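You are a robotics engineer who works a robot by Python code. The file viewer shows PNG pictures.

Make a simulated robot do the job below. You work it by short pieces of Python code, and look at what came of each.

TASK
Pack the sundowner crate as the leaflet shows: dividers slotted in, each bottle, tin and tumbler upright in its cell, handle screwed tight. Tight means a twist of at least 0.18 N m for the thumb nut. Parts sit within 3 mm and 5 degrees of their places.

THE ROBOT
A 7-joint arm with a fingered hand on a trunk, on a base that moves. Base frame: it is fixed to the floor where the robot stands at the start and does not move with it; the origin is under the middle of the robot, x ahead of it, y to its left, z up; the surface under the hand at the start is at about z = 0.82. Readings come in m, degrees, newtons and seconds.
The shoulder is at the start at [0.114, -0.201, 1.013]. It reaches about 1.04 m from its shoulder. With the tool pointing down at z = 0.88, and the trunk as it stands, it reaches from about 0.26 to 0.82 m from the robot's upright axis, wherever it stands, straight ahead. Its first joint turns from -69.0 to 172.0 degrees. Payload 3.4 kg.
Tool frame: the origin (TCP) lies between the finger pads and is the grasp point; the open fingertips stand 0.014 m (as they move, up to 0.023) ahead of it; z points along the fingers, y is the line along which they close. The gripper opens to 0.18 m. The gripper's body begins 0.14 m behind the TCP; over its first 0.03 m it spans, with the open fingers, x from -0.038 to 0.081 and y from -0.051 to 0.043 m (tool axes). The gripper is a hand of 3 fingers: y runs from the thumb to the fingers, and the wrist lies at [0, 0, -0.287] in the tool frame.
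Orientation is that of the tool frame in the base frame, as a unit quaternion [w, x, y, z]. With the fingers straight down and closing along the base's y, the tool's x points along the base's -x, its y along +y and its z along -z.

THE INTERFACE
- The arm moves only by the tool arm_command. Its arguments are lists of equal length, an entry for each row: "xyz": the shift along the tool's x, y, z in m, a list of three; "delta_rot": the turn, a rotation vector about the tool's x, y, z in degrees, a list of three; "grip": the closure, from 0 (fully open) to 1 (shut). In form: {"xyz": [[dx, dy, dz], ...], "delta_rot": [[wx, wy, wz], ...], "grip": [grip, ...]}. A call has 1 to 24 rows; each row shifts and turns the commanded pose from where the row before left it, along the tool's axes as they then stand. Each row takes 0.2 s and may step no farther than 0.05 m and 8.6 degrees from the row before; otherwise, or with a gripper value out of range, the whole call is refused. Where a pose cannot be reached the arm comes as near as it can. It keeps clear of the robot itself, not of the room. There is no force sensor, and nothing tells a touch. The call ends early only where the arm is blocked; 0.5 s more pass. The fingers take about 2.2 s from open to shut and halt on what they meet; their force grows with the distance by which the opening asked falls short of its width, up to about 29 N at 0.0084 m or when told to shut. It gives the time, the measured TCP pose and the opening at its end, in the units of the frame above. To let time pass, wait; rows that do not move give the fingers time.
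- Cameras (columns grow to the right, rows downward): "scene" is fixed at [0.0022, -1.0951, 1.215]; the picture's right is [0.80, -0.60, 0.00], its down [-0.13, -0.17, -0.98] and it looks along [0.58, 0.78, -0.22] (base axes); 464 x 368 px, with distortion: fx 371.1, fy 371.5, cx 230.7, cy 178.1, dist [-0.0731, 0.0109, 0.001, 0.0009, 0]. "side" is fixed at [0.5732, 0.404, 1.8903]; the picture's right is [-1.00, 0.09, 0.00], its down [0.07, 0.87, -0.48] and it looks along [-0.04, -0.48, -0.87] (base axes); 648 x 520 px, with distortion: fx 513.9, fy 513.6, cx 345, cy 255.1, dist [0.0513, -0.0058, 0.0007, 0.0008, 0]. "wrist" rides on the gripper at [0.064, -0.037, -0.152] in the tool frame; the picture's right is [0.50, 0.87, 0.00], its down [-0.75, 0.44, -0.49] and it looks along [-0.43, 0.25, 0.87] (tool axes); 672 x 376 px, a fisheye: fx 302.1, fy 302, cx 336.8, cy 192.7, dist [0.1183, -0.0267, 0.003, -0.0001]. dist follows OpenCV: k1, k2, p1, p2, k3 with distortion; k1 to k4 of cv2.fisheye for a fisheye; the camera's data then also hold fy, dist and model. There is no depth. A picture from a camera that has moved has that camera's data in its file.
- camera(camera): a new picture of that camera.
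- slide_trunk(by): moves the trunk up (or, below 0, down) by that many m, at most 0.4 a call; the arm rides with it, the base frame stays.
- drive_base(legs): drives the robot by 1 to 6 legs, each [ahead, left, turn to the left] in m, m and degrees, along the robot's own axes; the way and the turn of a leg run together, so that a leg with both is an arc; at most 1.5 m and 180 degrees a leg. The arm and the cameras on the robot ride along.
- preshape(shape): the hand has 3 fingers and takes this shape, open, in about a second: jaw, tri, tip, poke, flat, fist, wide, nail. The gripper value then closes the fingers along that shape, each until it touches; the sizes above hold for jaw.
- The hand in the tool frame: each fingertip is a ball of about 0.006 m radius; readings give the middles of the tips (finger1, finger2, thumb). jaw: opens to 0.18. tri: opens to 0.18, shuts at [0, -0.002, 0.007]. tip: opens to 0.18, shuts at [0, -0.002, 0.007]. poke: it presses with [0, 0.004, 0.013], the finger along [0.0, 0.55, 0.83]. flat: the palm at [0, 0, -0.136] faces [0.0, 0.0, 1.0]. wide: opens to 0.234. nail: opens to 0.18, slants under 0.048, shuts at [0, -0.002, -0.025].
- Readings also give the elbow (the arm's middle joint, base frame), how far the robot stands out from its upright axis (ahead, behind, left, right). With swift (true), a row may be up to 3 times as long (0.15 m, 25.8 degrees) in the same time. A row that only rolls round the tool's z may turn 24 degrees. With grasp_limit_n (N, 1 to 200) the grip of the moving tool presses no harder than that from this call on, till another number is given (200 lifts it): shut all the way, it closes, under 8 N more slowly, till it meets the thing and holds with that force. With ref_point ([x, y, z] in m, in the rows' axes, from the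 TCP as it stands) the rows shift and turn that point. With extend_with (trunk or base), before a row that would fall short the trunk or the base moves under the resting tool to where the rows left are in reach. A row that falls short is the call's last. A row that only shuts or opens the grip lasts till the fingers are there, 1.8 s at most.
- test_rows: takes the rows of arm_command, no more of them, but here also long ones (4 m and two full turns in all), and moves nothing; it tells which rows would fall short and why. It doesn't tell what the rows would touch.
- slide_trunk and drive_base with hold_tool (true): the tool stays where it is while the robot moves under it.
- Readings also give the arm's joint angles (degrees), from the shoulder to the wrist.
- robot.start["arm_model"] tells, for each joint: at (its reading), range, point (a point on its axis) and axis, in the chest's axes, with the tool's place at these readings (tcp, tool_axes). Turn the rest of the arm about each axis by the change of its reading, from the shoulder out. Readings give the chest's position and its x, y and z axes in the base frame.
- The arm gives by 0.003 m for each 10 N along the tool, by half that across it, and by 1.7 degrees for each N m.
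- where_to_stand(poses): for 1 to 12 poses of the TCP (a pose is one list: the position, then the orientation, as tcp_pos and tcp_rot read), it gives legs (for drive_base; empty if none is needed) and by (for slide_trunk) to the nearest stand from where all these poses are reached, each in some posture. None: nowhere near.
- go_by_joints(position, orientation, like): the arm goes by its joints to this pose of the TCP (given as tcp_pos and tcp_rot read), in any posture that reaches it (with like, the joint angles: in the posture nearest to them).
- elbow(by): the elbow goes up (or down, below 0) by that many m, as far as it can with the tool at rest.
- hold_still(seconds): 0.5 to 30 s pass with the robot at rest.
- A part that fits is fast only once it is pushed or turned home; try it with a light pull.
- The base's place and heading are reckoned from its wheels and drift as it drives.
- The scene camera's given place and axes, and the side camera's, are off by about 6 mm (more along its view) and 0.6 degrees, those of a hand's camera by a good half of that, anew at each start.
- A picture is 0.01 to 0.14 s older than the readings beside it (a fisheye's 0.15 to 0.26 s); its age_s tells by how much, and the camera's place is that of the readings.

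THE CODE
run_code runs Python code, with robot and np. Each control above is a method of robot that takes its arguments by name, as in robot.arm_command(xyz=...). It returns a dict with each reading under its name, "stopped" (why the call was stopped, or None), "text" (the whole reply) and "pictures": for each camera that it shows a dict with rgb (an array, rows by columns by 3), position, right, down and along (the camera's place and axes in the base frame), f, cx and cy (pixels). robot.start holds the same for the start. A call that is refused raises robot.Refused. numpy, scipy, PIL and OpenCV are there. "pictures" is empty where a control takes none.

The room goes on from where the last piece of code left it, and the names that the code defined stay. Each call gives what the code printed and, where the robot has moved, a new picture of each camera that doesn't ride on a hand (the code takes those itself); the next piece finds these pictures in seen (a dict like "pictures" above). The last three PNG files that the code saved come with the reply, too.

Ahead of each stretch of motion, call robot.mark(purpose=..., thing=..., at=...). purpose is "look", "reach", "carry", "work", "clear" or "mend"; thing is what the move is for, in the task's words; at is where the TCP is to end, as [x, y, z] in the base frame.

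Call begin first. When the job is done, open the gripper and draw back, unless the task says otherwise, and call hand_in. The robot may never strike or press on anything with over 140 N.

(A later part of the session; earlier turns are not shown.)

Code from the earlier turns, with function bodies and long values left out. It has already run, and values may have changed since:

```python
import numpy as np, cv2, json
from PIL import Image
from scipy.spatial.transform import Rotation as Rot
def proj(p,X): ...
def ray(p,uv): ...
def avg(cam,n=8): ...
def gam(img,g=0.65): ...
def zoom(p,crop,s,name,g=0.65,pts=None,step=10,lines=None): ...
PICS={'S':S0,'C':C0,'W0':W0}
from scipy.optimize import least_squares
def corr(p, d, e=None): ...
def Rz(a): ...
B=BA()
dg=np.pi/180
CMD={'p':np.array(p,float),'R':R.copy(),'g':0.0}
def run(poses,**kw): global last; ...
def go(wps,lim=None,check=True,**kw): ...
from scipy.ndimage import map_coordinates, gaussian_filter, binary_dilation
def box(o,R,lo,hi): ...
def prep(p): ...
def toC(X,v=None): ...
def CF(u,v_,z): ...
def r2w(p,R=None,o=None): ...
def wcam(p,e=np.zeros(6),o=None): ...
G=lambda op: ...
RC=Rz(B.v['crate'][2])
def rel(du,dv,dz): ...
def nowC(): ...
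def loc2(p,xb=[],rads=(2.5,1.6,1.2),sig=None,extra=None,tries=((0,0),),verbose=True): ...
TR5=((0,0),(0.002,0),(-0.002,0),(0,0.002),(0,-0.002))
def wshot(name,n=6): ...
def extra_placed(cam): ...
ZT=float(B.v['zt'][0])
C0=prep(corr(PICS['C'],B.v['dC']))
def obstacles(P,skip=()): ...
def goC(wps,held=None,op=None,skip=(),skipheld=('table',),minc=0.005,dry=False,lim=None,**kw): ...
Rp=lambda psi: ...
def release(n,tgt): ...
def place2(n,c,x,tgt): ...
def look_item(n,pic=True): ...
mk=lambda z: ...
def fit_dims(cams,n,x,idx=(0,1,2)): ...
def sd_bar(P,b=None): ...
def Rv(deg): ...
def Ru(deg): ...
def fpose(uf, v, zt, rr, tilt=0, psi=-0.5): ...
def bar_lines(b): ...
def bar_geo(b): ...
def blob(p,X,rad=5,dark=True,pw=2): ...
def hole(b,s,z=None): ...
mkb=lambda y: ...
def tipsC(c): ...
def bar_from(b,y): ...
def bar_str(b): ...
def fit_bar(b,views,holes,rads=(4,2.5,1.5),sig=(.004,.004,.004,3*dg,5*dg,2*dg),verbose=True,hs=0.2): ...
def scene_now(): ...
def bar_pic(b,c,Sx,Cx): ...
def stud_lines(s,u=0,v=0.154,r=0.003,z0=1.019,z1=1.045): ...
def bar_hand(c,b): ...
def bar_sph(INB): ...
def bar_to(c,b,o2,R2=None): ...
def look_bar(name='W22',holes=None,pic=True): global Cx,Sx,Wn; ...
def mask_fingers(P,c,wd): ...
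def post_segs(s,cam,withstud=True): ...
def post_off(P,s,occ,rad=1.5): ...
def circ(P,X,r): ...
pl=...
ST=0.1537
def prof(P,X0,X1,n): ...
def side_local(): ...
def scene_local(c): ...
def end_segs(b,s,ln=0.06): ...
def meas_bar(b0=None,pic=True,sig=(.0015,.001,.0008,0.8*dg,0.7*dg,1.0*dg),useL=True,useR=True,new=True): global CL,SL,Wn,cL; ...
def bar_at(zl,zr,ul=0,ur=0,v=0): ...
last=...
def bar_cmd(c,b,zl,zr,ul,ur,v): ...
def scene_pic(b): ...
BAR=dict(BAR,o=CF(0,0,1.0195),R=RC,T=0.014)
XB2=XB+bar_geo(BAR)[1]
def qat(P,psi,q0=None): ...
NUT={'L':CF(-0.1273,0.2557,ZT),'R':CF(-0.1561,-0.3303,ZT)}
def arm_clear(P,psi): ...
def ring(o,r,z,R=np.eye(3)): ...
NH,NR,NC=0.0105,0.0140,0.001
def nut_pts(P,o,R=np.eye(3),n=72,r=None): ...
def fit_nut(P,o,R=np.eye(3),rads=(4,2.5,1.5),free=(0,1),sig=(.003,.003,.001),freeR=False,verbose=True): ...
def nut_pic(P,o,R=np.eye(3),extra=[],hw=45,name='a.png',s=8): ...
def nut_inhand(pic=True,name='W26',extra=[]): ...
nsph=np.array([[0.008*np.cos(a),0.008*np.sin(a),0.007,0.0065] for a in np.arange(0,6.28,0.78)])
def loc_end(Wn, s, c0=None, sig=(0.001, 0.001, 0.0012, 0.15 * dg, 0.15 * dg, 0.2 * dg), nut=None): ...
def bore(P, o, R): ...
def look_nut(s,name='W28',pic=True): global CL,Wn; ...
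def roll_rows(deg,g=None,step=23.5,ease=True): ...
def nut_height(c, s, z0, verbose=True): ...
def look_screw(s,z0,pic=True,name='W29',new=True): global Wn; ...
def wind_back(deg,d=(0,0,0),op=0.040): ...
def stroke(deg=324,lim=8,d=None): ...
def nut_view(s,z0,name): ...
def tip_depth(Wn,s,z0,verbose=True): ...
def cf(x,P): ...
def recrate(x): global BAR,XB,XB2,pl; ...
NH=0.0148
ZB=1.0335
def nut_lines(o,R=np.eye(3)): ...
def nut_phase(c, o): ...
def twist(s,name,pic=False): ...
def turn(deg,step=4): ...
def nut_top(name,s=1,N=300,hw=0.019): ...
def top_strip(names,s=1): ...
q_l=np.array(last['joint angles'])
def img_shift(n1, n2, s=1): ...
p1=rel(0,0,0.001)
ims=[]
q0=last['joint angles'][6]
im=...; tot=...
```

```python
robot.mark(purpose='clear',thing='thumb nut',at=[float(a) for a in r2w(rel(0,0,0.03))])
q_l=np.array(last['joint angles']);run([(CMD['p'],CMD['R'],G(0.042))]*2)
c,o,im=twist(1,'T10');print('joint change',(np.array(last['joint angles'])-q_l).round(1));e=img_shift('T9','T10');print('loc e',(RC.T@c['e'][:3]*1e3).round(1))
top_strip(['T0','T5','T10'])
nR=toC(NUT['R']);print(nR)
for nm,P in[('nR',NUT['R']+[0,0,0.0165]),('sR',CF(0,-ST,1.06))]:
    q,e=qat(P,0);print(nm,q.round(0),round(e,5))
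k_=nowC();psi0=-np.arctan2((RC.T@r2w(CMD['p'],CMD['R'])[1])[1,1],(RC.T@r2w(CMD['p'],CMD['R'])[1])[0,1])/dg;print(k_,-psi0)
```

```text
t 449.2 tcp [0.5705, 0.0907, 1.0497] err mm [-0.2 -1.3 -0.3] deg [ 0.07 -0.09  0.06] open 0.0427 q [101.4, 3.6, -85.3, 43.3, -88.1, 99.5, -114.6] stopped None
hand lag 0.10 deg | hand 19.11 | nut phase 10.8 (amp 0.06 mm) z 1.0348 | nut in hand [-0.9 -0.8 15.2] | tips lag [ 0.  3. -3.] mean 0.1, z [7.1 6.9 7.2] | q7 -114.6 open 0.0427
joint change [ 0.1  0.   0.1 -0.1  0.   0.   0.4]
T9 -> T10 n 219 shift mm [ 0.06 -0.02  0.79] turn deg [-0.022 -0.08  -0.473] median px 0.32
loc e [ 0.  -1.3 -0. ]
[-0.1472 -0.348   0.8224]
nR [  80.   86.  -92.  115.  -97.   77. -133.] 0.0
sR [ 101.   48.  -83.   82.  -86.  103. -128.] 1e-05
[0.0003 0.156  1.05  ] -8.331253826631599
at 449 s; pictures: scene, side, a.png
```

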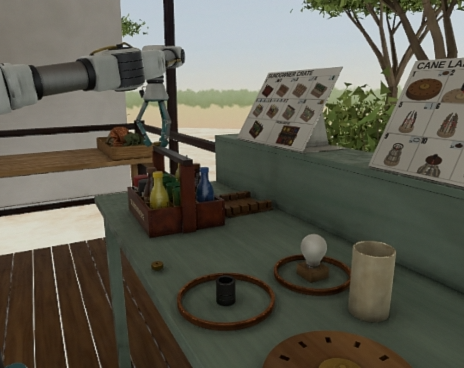

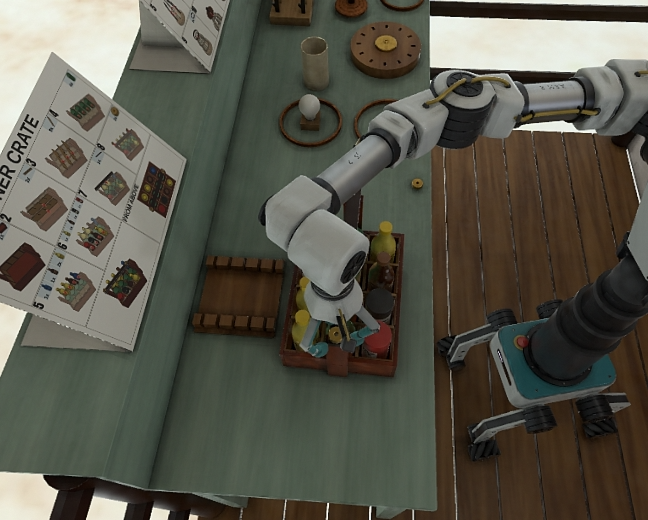

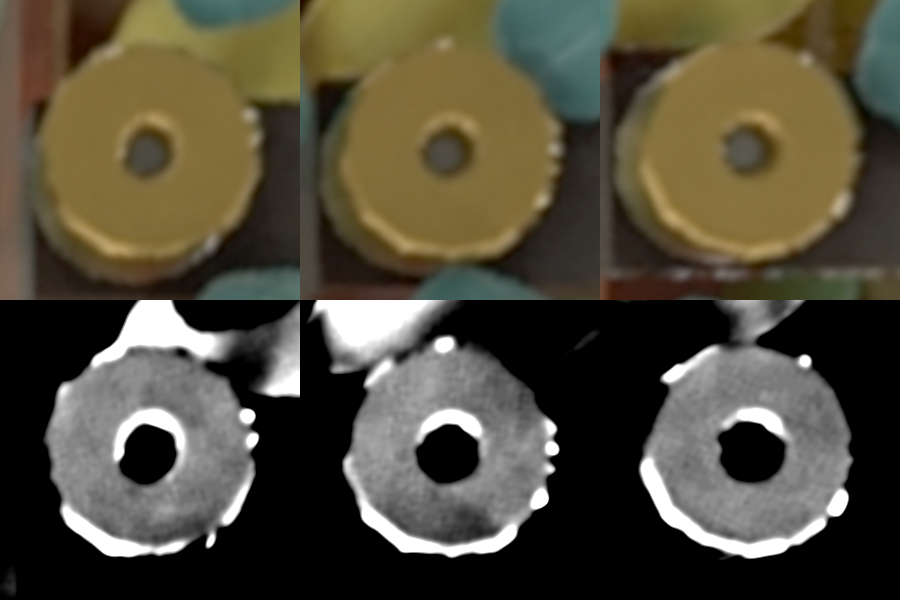

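```python
wps=[(CF(k_[0],k_[1]-0.001,1.078),None,None,0.014),(CF(-0.10,-0.10,1.07),Rp(10),G(0.05)),(CF(nR[0],nR[1]+0.01,1.0),Rp(26),None),(CF(nR[0],nR[1],0.868),Rp(26),None,0.03)]
ps=goC(wps,dry=True,vstart=0.008,vend=0.005,skip=('stud',),blend=0.05)
print([toC(r2w(p[0])).round(3).tolist() for p in ps])
robot.mark(purpose='reach',thing='thumb nut',at=[float(a) for a in NUT['R']+[0,0,0.0165]])
run(ps+[ps[-1]])
Wn=wshot('W40');c=prep(wcam(Wn));on=fit_nut(c,NUT['R'],rads=(7,4,2.5,1.5),freeR=True);print(RC.T@(on-c['tcp']));cH=c
nut_pic(c,on,hw=35,s=10);zoom(c,(0,0,672,376),2,'b.png',step=0)
```

```text
21 rows; clearance mm: [('hand-bar', 8, 'row0'), ('hand-post', 21, 'row0'), ('hand-table', 32, 'row20'), ('hand-yL', 50, 'row10'), ('hand-brL', 62, 'row9')]
every row is in reach
fingertips at the last pose, as now bent (base frame): [[0.336, -0.351, 0.862], [0.35, -0.396, 0.862], [0.304, -0.384, 0.862]]
[[0.0, 0.156, 1.062], [-0.001, 0.152, 1.075], [-0.008, 0.133, 1.077], [-0.021, 0.101, 1.076], [-0.035, 0.064, 1.075], [-0.05, 0.028, 1.074], [-0.064, -0.008, 1.073], [-0.078, -0.045, 1.072], [-0.092, -0.081, 1.069], [-0.103, -0.118, 1.063], [-0.111, -0.155, 1.054], [-0.118, -0.192, 1.043], [-0.126, -0.229, 1.032], [-0.133, -0.266, 1.021], [-0.14, -0.302, 1.01], [-0.145, -0.329, 0.989], [-0.147, -0.34, 0.962], [-0.147, -0.343, 0.933], [-0.147, -0.345, 0.903], [-0.147, -0.347, 0.879], [-0.147, -0.348, 0.868]]
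t 453.9 tcp [0.3286, -0.3775, 0.8691] err mm [-1.6 -2.8  1.1] deg [0.   0.   0.22] open 0.0497 q [80.0, 86.6, -85.9, 116.6, -95.0, 82.6, -158.6] stopped None
nut [-0.1461 -0.3486  0.8224] r 0.0135 n 72 rms 0.25
[ 0.0009  0.0026 -0.0476]
at 454 s; pictures: scene, side, a.png, b.png
```

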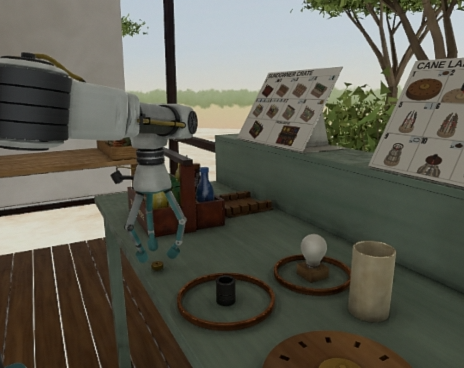

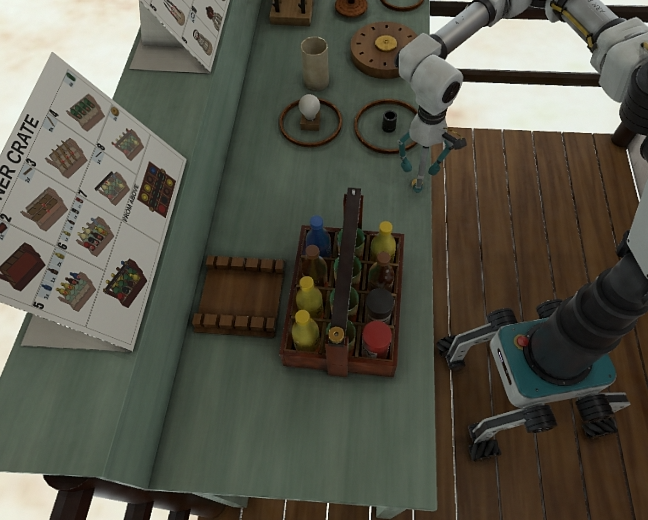

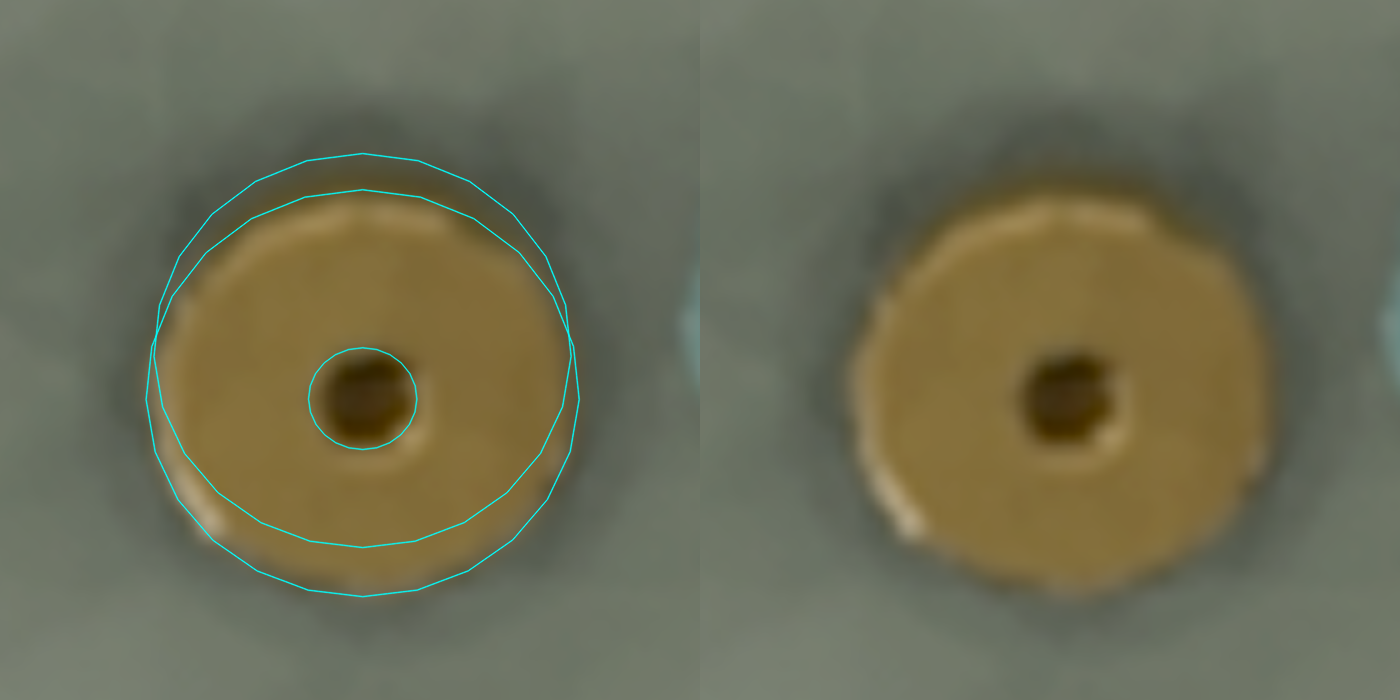

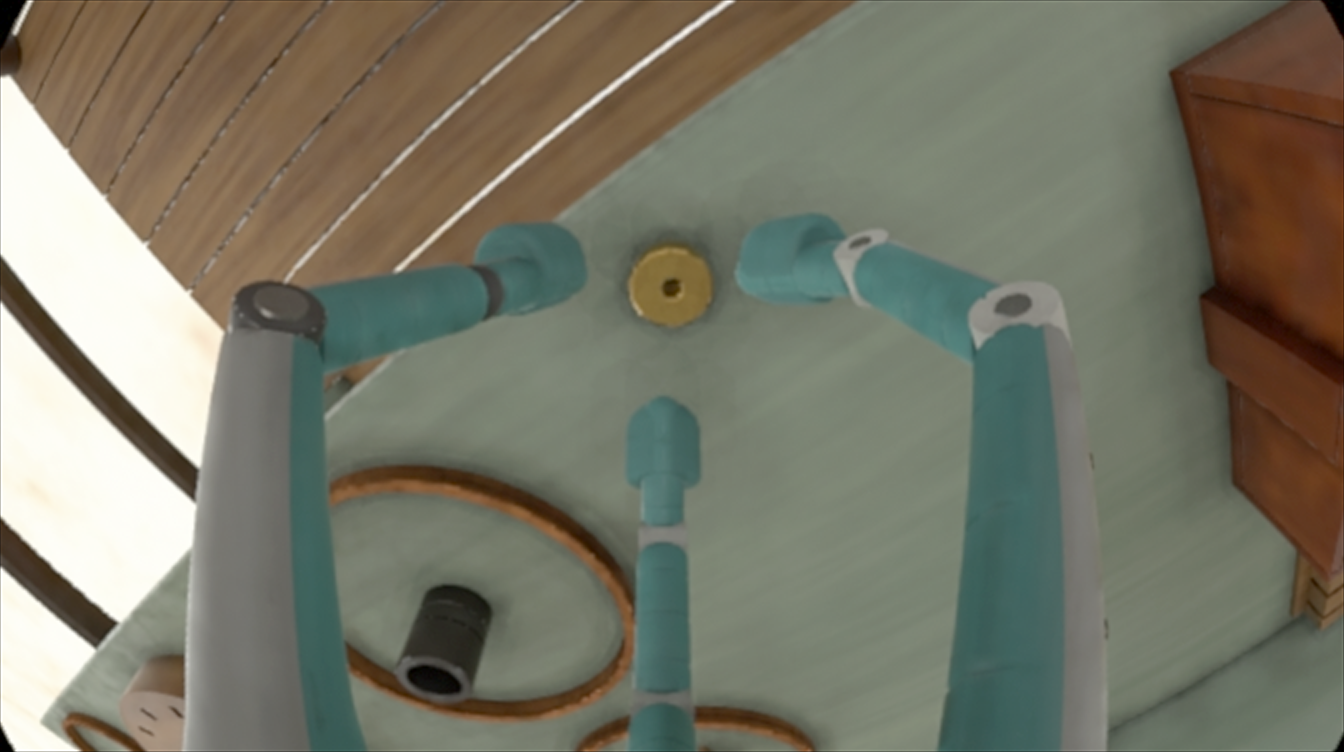

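```python
Cn=prep(corr(avg('scene',16),B.v['dC']));Cn['cx']+=0.05;Cn['cy']+=0.25
u,v=proj(Cn,CF(0,ST,1.04))[0];u=int(u);v=int(v);crop=(u-10,v-7,u+12,v+9)
def near(P,crop,s,L=None):
    im=gam(P['rgb'],0.6)[crop[1]:crop[3],crop[0]:crop[2]];return cv2.resize(im,None,fx=s,fy=s,interpolation=cv2.INTER_NEAREST)
L=[ring(CF(0,ST,0),NR,1.0475),ring(CF(0,ST,0),NR,1.039)]+bar_lines(BAR)[4:8]
Image.fromarray(np.vstack([np.hstack([near(Cn,crop,32),near(C0,crop,32)]),np.hstack([zoom(Cn,crop,32,'a.png',step=0,lines=L,g=0.6),zoom(C0,crop,32,'a.png',step=0,lines=L,g=0.6)])])).save('a.png')
u,v=proj(C0,NUT['R']+[0,0,0.006])[0];u=int(u);v=int(v);crop=(u-10,v-8,u+12,v+9)
Image.fromarray(np.hstack([near(C0,crop,32),zoom(C0,crop,32,'b.png',step=0,g=0.6,lines=[ring(NUT['R'],NR,0.001),ring(NUT['R'],NR,0.0095)])])).save('b.png')
```

```text
at 454 s; pictures: a.png, b.png
```

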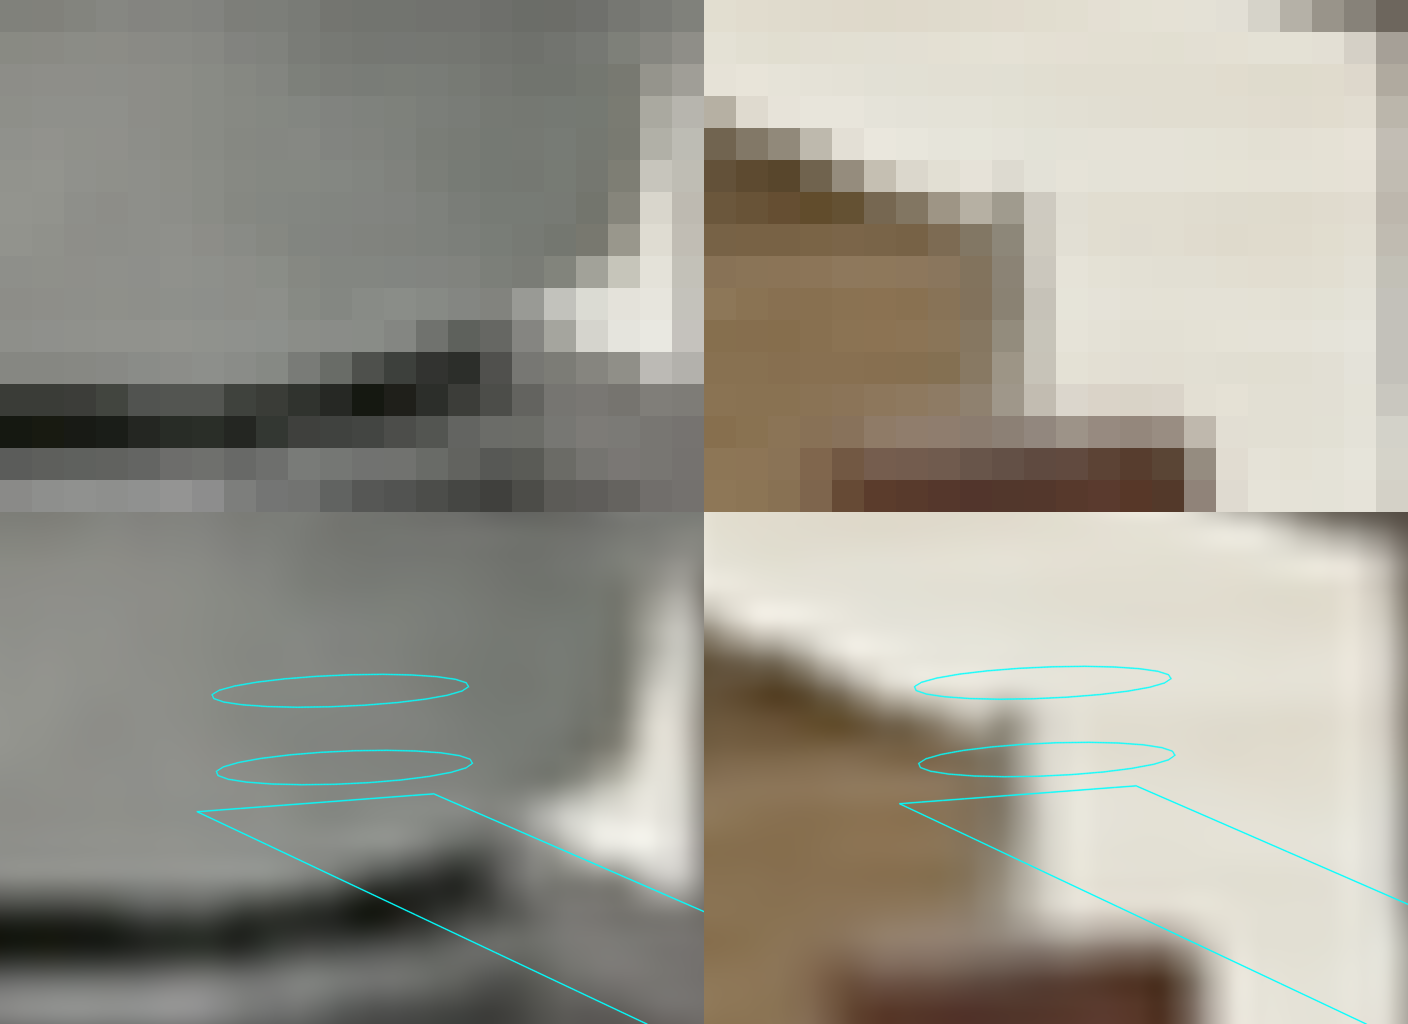

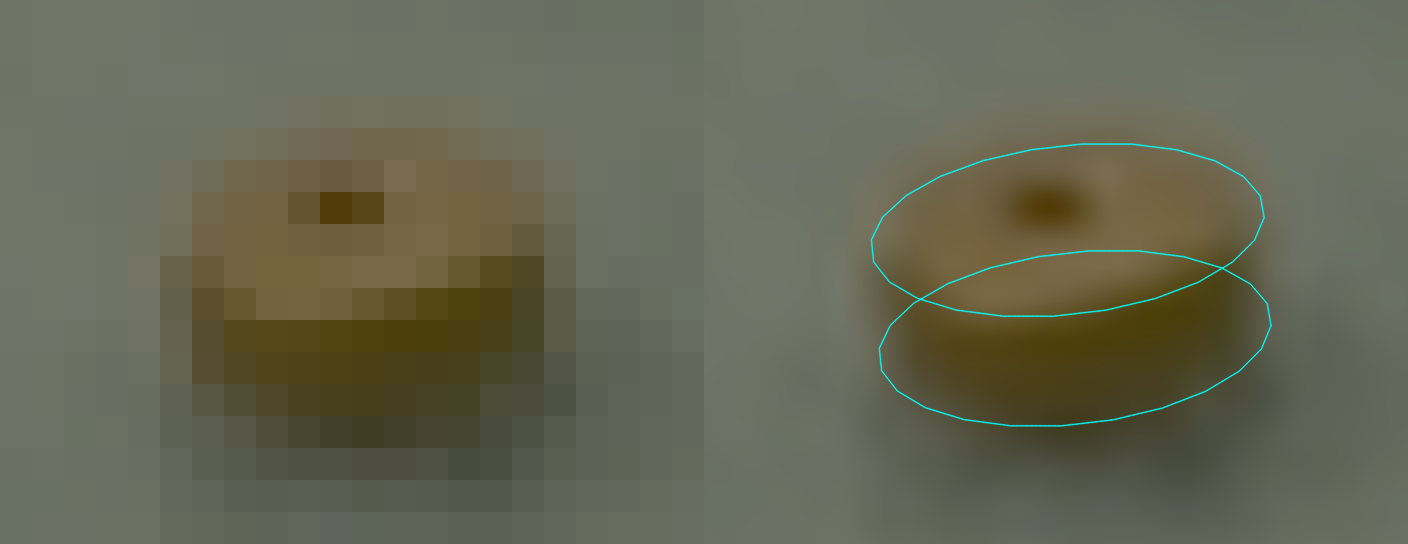

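```python
NH=0.012
on=fit_nut(cH,NUT['R'],rads=(7,4,2.5,1.5),freeR=True);d=RC.T@(on-cH['tcp']);d[2]=0.8372-CMD['p'][2];print(d)
go([(rel(d[0],d[1],d[2]*0.45),None,G(0.041),0.01),(rel(*d),None,G(0.039),0.008)],vstart=0.005,vend=0.002,blend=0.003)
Wn=wshot('W41');c=prep(wcam(Wn));on=fit_nut(c,on,freeR=True);cLo=c
print(RC.T@(on-c['tcp']),(tipsC(c)[:,2]-ZT).round(4),c['tips'])
nut_pic(c,on,hw=70,s=5)
# height of the bore's mouth from several cameras
for nm in('W14','W20'):
    pass
```

```text
nut [-0.1453 -0.3492  0.8224] r 0.0137 n 72 rms 0.25
[ 0.0018  0.002  -0.0308]
t 455.2 tcp [0.3323, -0.3757, 0.8377] err mm [ 0.  -2.7  0.5] deg [-0.09  0.07  0.06] open 0.0383 q [77.1, 85.2, -87.4, 115.3, -97.3, 78.7, -158.2] stopped None
nut [-0.1464 -0.3469  0.8224] r 0.0136 n 72 rms 0.29
[-0.0014  0.0011 -0.016 ] [0.0077 0.0077 0.009 ] [[ 0.0221  0.0132  0.0083]
 [-0.0231  0.0132  0.0083]
 [ 0.     -0.0259  0.007 ]]
at 455 s; pictures: scene, side, a.png
```

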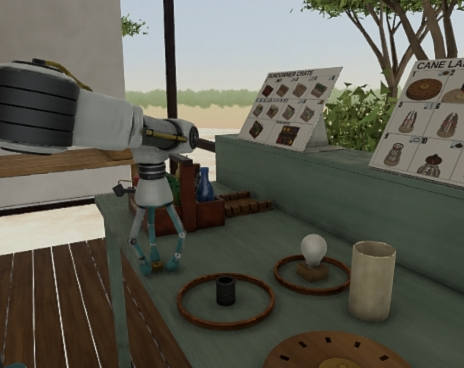

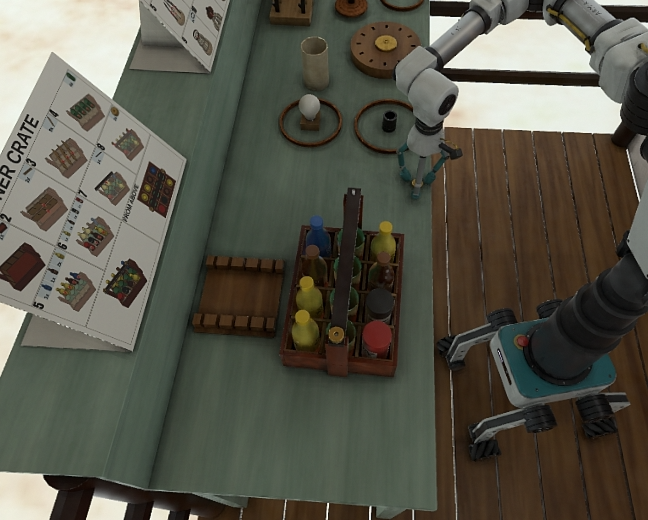

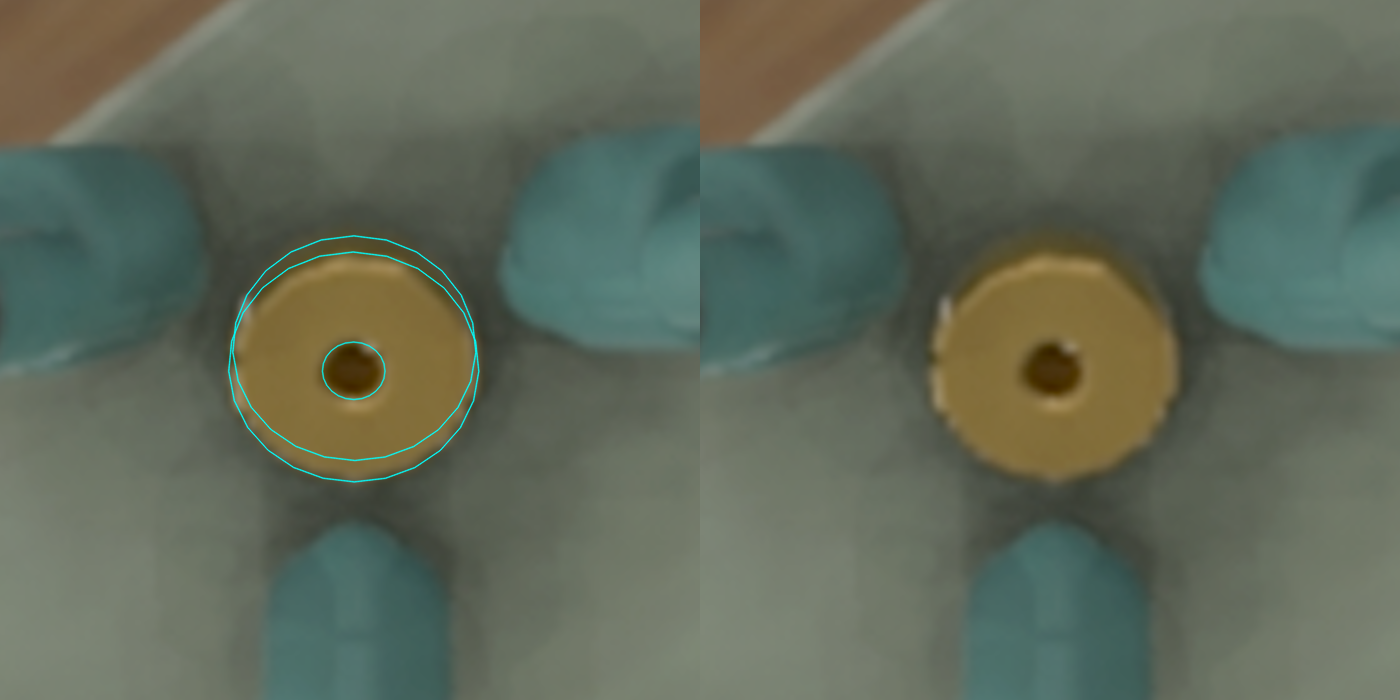

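```python
p1=rel(-0.0005,0.0004,-0.0008);run([(p1,CMD['R'],G(0.033)),(p1,CMD['R'],G(0.028)),(p1,CMD['R'],1.0)],grasp_limit_n=8)
INN=np.array([0,0,0.0140]);Wn,c,o=nut_inhand(pic=False);tcp_grab=c['tcp'].copy();print('tcp z',c['tcp'][2],last['tcp_pos'])
rad_=np.hypot(c['tips'][:,0],c['tips'][:,1]);assert rad_.min()>0.0145 and rad_.max()<0.0205
k_=nowC();robot.mark(purpose='carry',thing='thumb nut',at=[float(a) for a in CF(0,-ST,1.056)])
wps=[(CF(k_[0],k_[1],k_[2]+0.03),None,None,0.014),(CF(-0.075,-0.245,1.08),Rp(30),None),(CF(0.0005,-ST+0.001,1.118),None,None,0.03),(CF(0.001,-ST+0.002,1.100),None,None,0.012)]
goC(wps,held=nsph,op=0.028,skip=('table',),vstart=0.005,vend=0.004,blend=0.05)
Wn=wshot('W42');c=loc2(Wn,XB2,tries=TR5,extra=extra_placed);print(toC(c['tcp']).round(4))
Rn=c['R']@np.diag([1,-1,-1.]);o=fit_nut(c,c['tcp']+c['R']@INN,Rn,freeR=True);print('in hand',(c['R'].T@(o-c['tcp'])*1e3).round(1),c['tips'])
nut_pic(c,o,Rn,bar_lines(BAR)+stud_lines(-1,v=ST,z0=1.0335,z1=1.046)+pl,hw=75,s=5)
Cn=prep(corr(avg('scene',16),B.v['dC']));Cn['cx']+=0.05;Cn['cy']+=0.25;Cn1=Cn
u,v=proj(Cn,o)[0];u=int(u);v=int(v);crop=(u-11,v-11,u+12,v+8);u,v=proj(Cn,CF(0,ST,1.04))[0];u=int(u);v=int(v);crop2=(u-10,v-9,u+13,v+10)
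Image.fromarray(np.vstack([np.hstack([near(Cn,crop,30),near(Cn,crop2,30)]),np.hstack([zoom(Cn,crop,30,'b.png',step=0,g=0.6,lines=[ring(o,NR,0),ring(o,NR,0.012)]),zoom(Cn,crop2,30,'b.png',step=0,g=0.6,lines=[ring(CF(0,ST,0),NR,1.0485),ring(CF(0,ST,0),NR,1.0365)]+bar_lines(BAR)[4:8])])])).save('b.png')
```

```text
t 456.5 tcp [0.3302, -0.3758, 0.8377] err mm [-1.7 -3.2  1.3] deg [-0.09  0.07  0.06] open 0.0278 q [77.0, 85.3, -87.5, 115.4, -97.4, 78.6, -158.1] stopped None
nut [-0.146  -0.3488  0.8224] r 0.0137 n 26 rms 0.29
in hand [-0.2  0.2 14. ] tips [[14.7, 8.2, 6.4], [-15.7, 8.4, 6.6], [-0.5, -18.4, 5.4]] radii [16.8 17.8 18.4]
tcp z 0.8363733349342564 [0.3302, -0.3758, 0.8377]
16 rows; clearance mm: [('load-stud', 42, 'row15'), ('hand-stud', 44, 'row15'), ('hand-bar', 55, 'row15'), ('load-bar', 55, 'row15'), ('hand-post', 68, 'row15')]
t 460.3 tcp [0.5115, -0.2121, 1.1007] err mm [-1.5 -1.9  0.7] deg [-0.03  0.16 -0.09] open 0.0277 q [101.7, 46.3, -80.8, 80.7, -86.3, 106.8, -157.4] stopped None
loc n 232 score 156 rms 0.31 e(crate) mm [-0.7 -0.3 -1.2] deg [ 0.08 -0.14 -0.18]
[ 0.0001 -0.1548  1.0998]
nut [ 0.0006 -0.1549  1.0858] r 0.0135 n 21 rms 0.18
in hand [-0.3  0.3 14. ] [[ 0.0137  0.0093  0.0062]
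 [-0.0157  0.0084  0.0066]
 [ 0.0005 -0.0182  0.0063]]
at 460 s; pictures: scene, side, a.png, b.png
```

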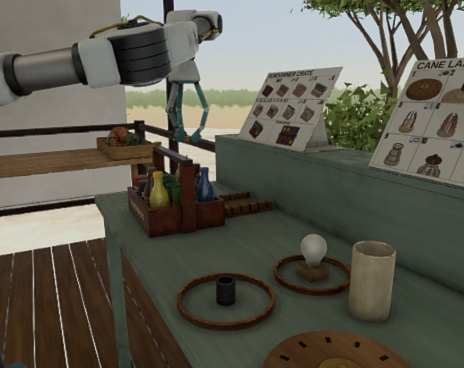

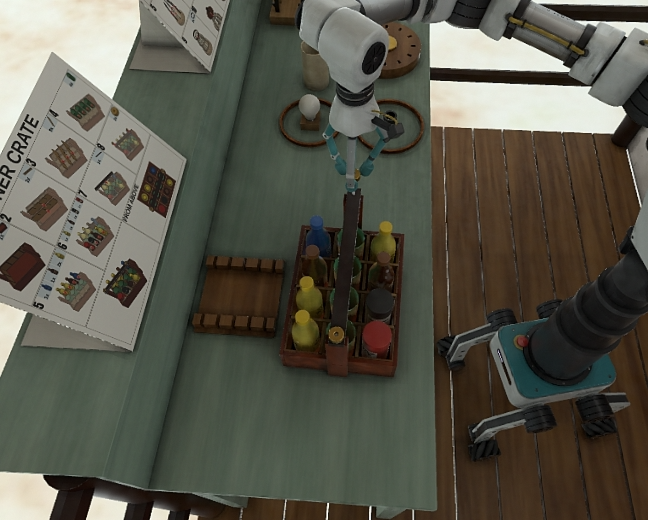

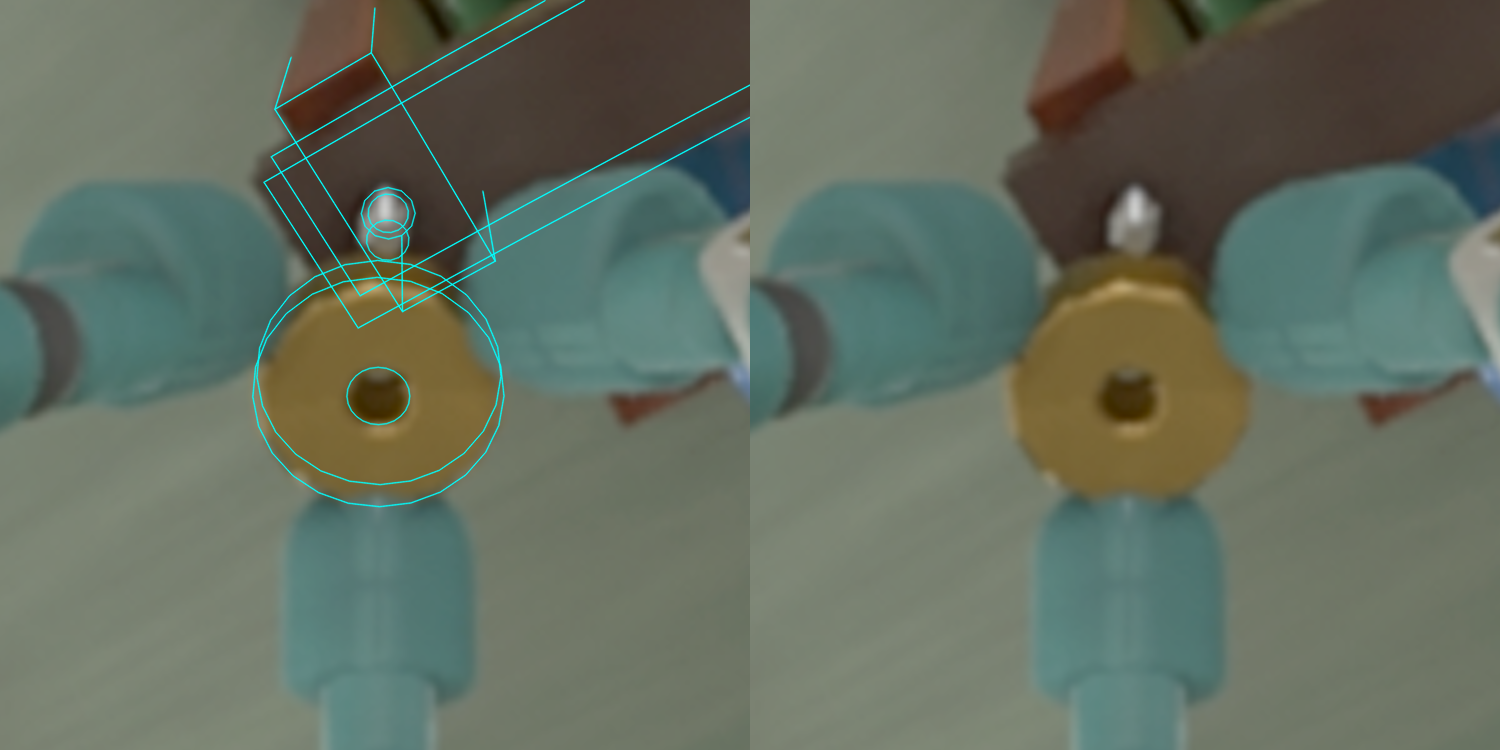

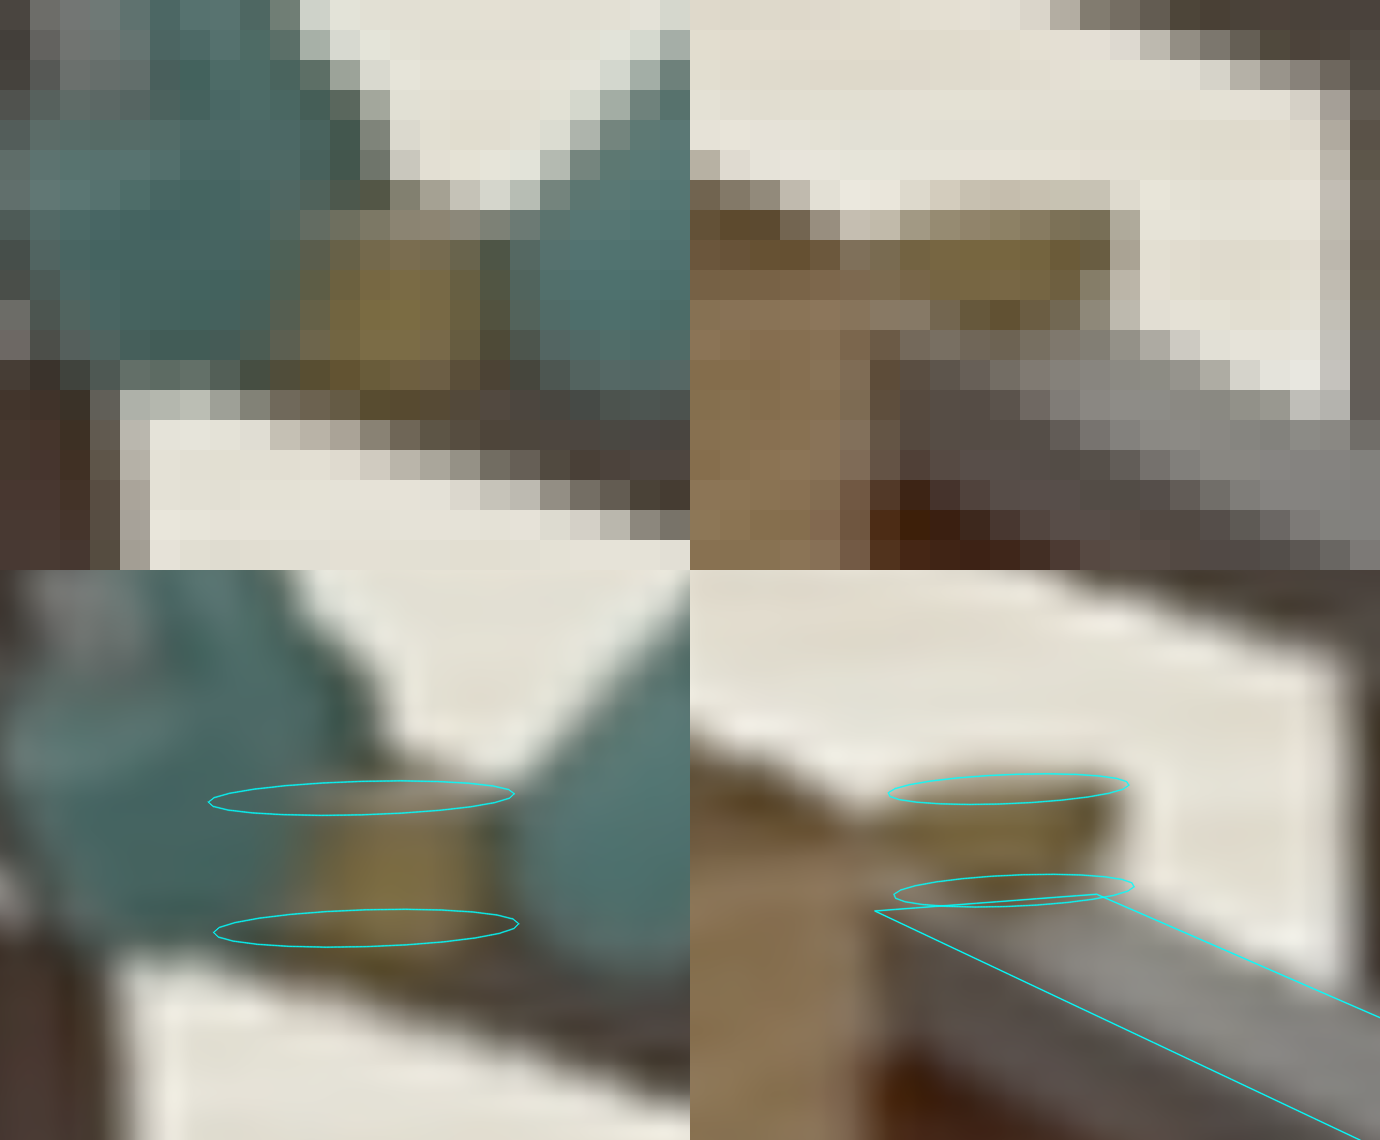

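```python
go([(rel(-0.0009,0.0012,-0.033),None,None,0.012)],vstart=0.005,vend=0.002)
def look_nut2(s,name='W43'):
    global Wn,CL
    Wn=wshot(name);c=loc2(Wn,XB2,tries=TR5,extra=extra_placed);Rn=c['R']@np.diag([1,-1,-1.])
    o=fit_nut(c,c['tcp']+c['R']@INN,Rn,freeR=True,verbose=False);ob=bore(c,o,Rn);off,n_,sd=post_off(c,s,bar_geo(BAR)[1]+[box(o,Rz(a*dg),[-.0115,-.0115,0],[.0115,.0115,NH]) for a in(0,30,60)])
    print('tcp',toC(c['tcp']).round(4),'bore in hand',(c['R'].T@(ob-c['tcp'])*1e3).round(1),'nut - stud mm: outline',((toC(o)-[0,s*ST,1.0465])*1e3).round(1),'bore',((toC(ob)-[0,s*ST,1.0465])*1e3).round(1),'post offset px',off.round(2),n_,'tips',(c['tips']*1e3).round(1).tolist())
    nut_pic(c,ob,Rn,bar_lines(BAR)+stud_lines(s,v=ST,z0=1.0335,z1=1.046)+pl,hw=65,s=6)
    CL=scene_local(c);u,v=proj(CL,CF(0,s*ST,1.048))[0];u=int(u);v=int(v)
    Image.fromarray(np.hstack([zoom(CL,(u-15,v-13,u+15,v+11),24,'b.png',step=0,lines=L) for L in([ring(ob,NR,0),ring(ob,NR,NH)]+stud_lines(s,v=ST,z0=1.0335,z1=1.046)+bar_lines(BAR),None)])).save('b.png')
    return c,ob
c,o=look_nut2(-1)
```

```text
t 461.6 tcp [0.5122, -0.2108, 1.068] err mm [-0.1 -2.   1. ] deg [-0.03  0.16 -0.09] open 0.0278 q [99.0, 47.1, -80.4, 82.7, -87.7, 104.8, -156.6] stopped None
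loc n 235 score 145 rms 0.38 e(crate) mm [-1.4 -0.8 -0.8] deg [ 0.16 -0.16 -0.18]
tcp [-0.0008 -0.1534  1.0682] bore in hand [-0.2  0.6 14. ] nut - stud mm: outline [-0.5  0.2  7.7] bore [-0.2  0.4  7.7] post offset px [ 0.   -0.06] 17 tips [[13.7, 9.3, 6.2], [-15.7, 8.4, 6.6], [0.5, -18.2, 6.3]]
at 462 s; pictures: scene, side, a.png, b.png
```

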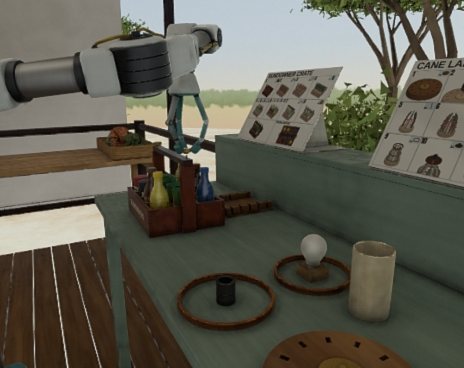

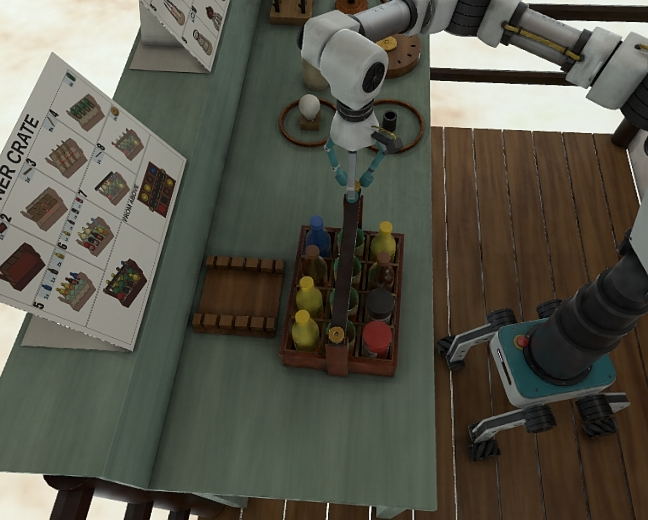

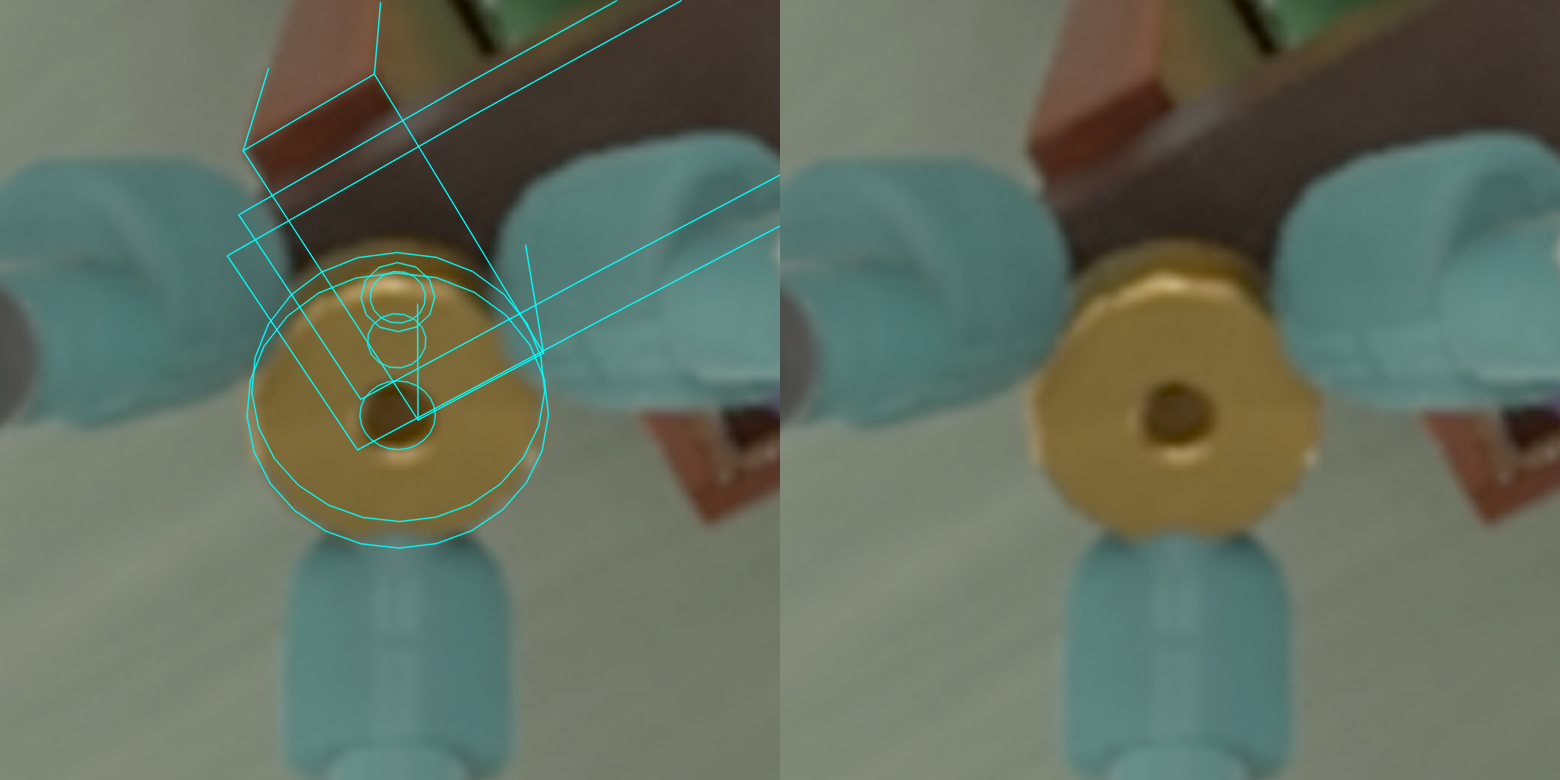

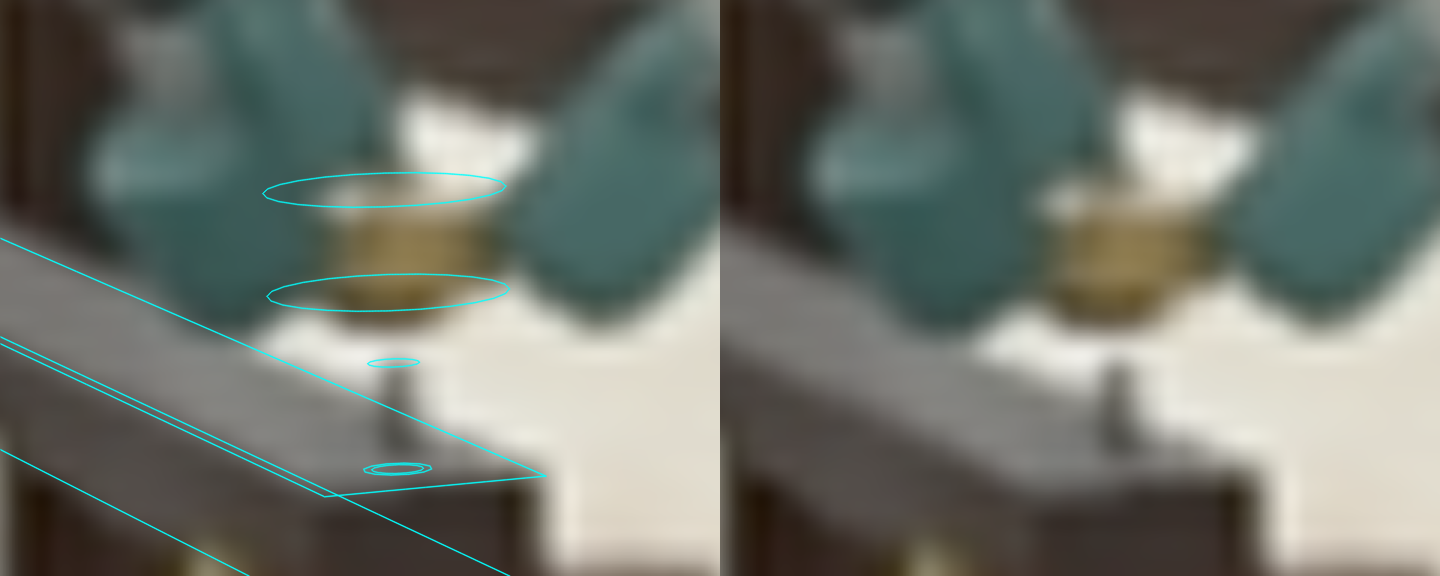

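```python
ps=[(rel(0.0004*min(1,dz/4),-0.0003*min(1,dz/4),-dz*1e-3),CMD['R'],1.0) for dz in(2,3.8,5.4,7,8.6,10.2,11.6,12.6,12.6)]
run(ps)
c,o=look_nut2(-1)
NH=0.0148;z,o_=nut_height(c,-1,1.040);NH=0.012
```

```text
t 463.5 tcp [0.5117, -0.2124, 1.0556] err mm [-0.9 -3.2  1.2] deg [ 0.    0.   -0.09] open 0.0284 q [97.9, 47.4, -80.6, 83.3, -88.2, 103.7, -156.5] stopped None
loc n 236 score 151 rms 0.34 e(crate) mm [-1.1 -0.9 -2.2] deg [ 0.02 -0.33 -0.1 ]
tcp [-0.0006 -0.1537  1.0552] bore in hand [-0.3 -0.1 14. ] nut - stud mm: outline [-0.5 -0.2 -5.3] bore [-0.4 -0.4 -5.3] post offset px [0.04 0.  ] 13 tips [[15.8, 7.5, 5.8], [-14.8, 8.1, 6.3], [-0.2, -18.7, 5.8]]
nut bottom z 1.0375 lateral 0.3 mm r 0.0137 n 58 rms 0.24
at 464 s; pictures: scene, side, a.png, b.png
```

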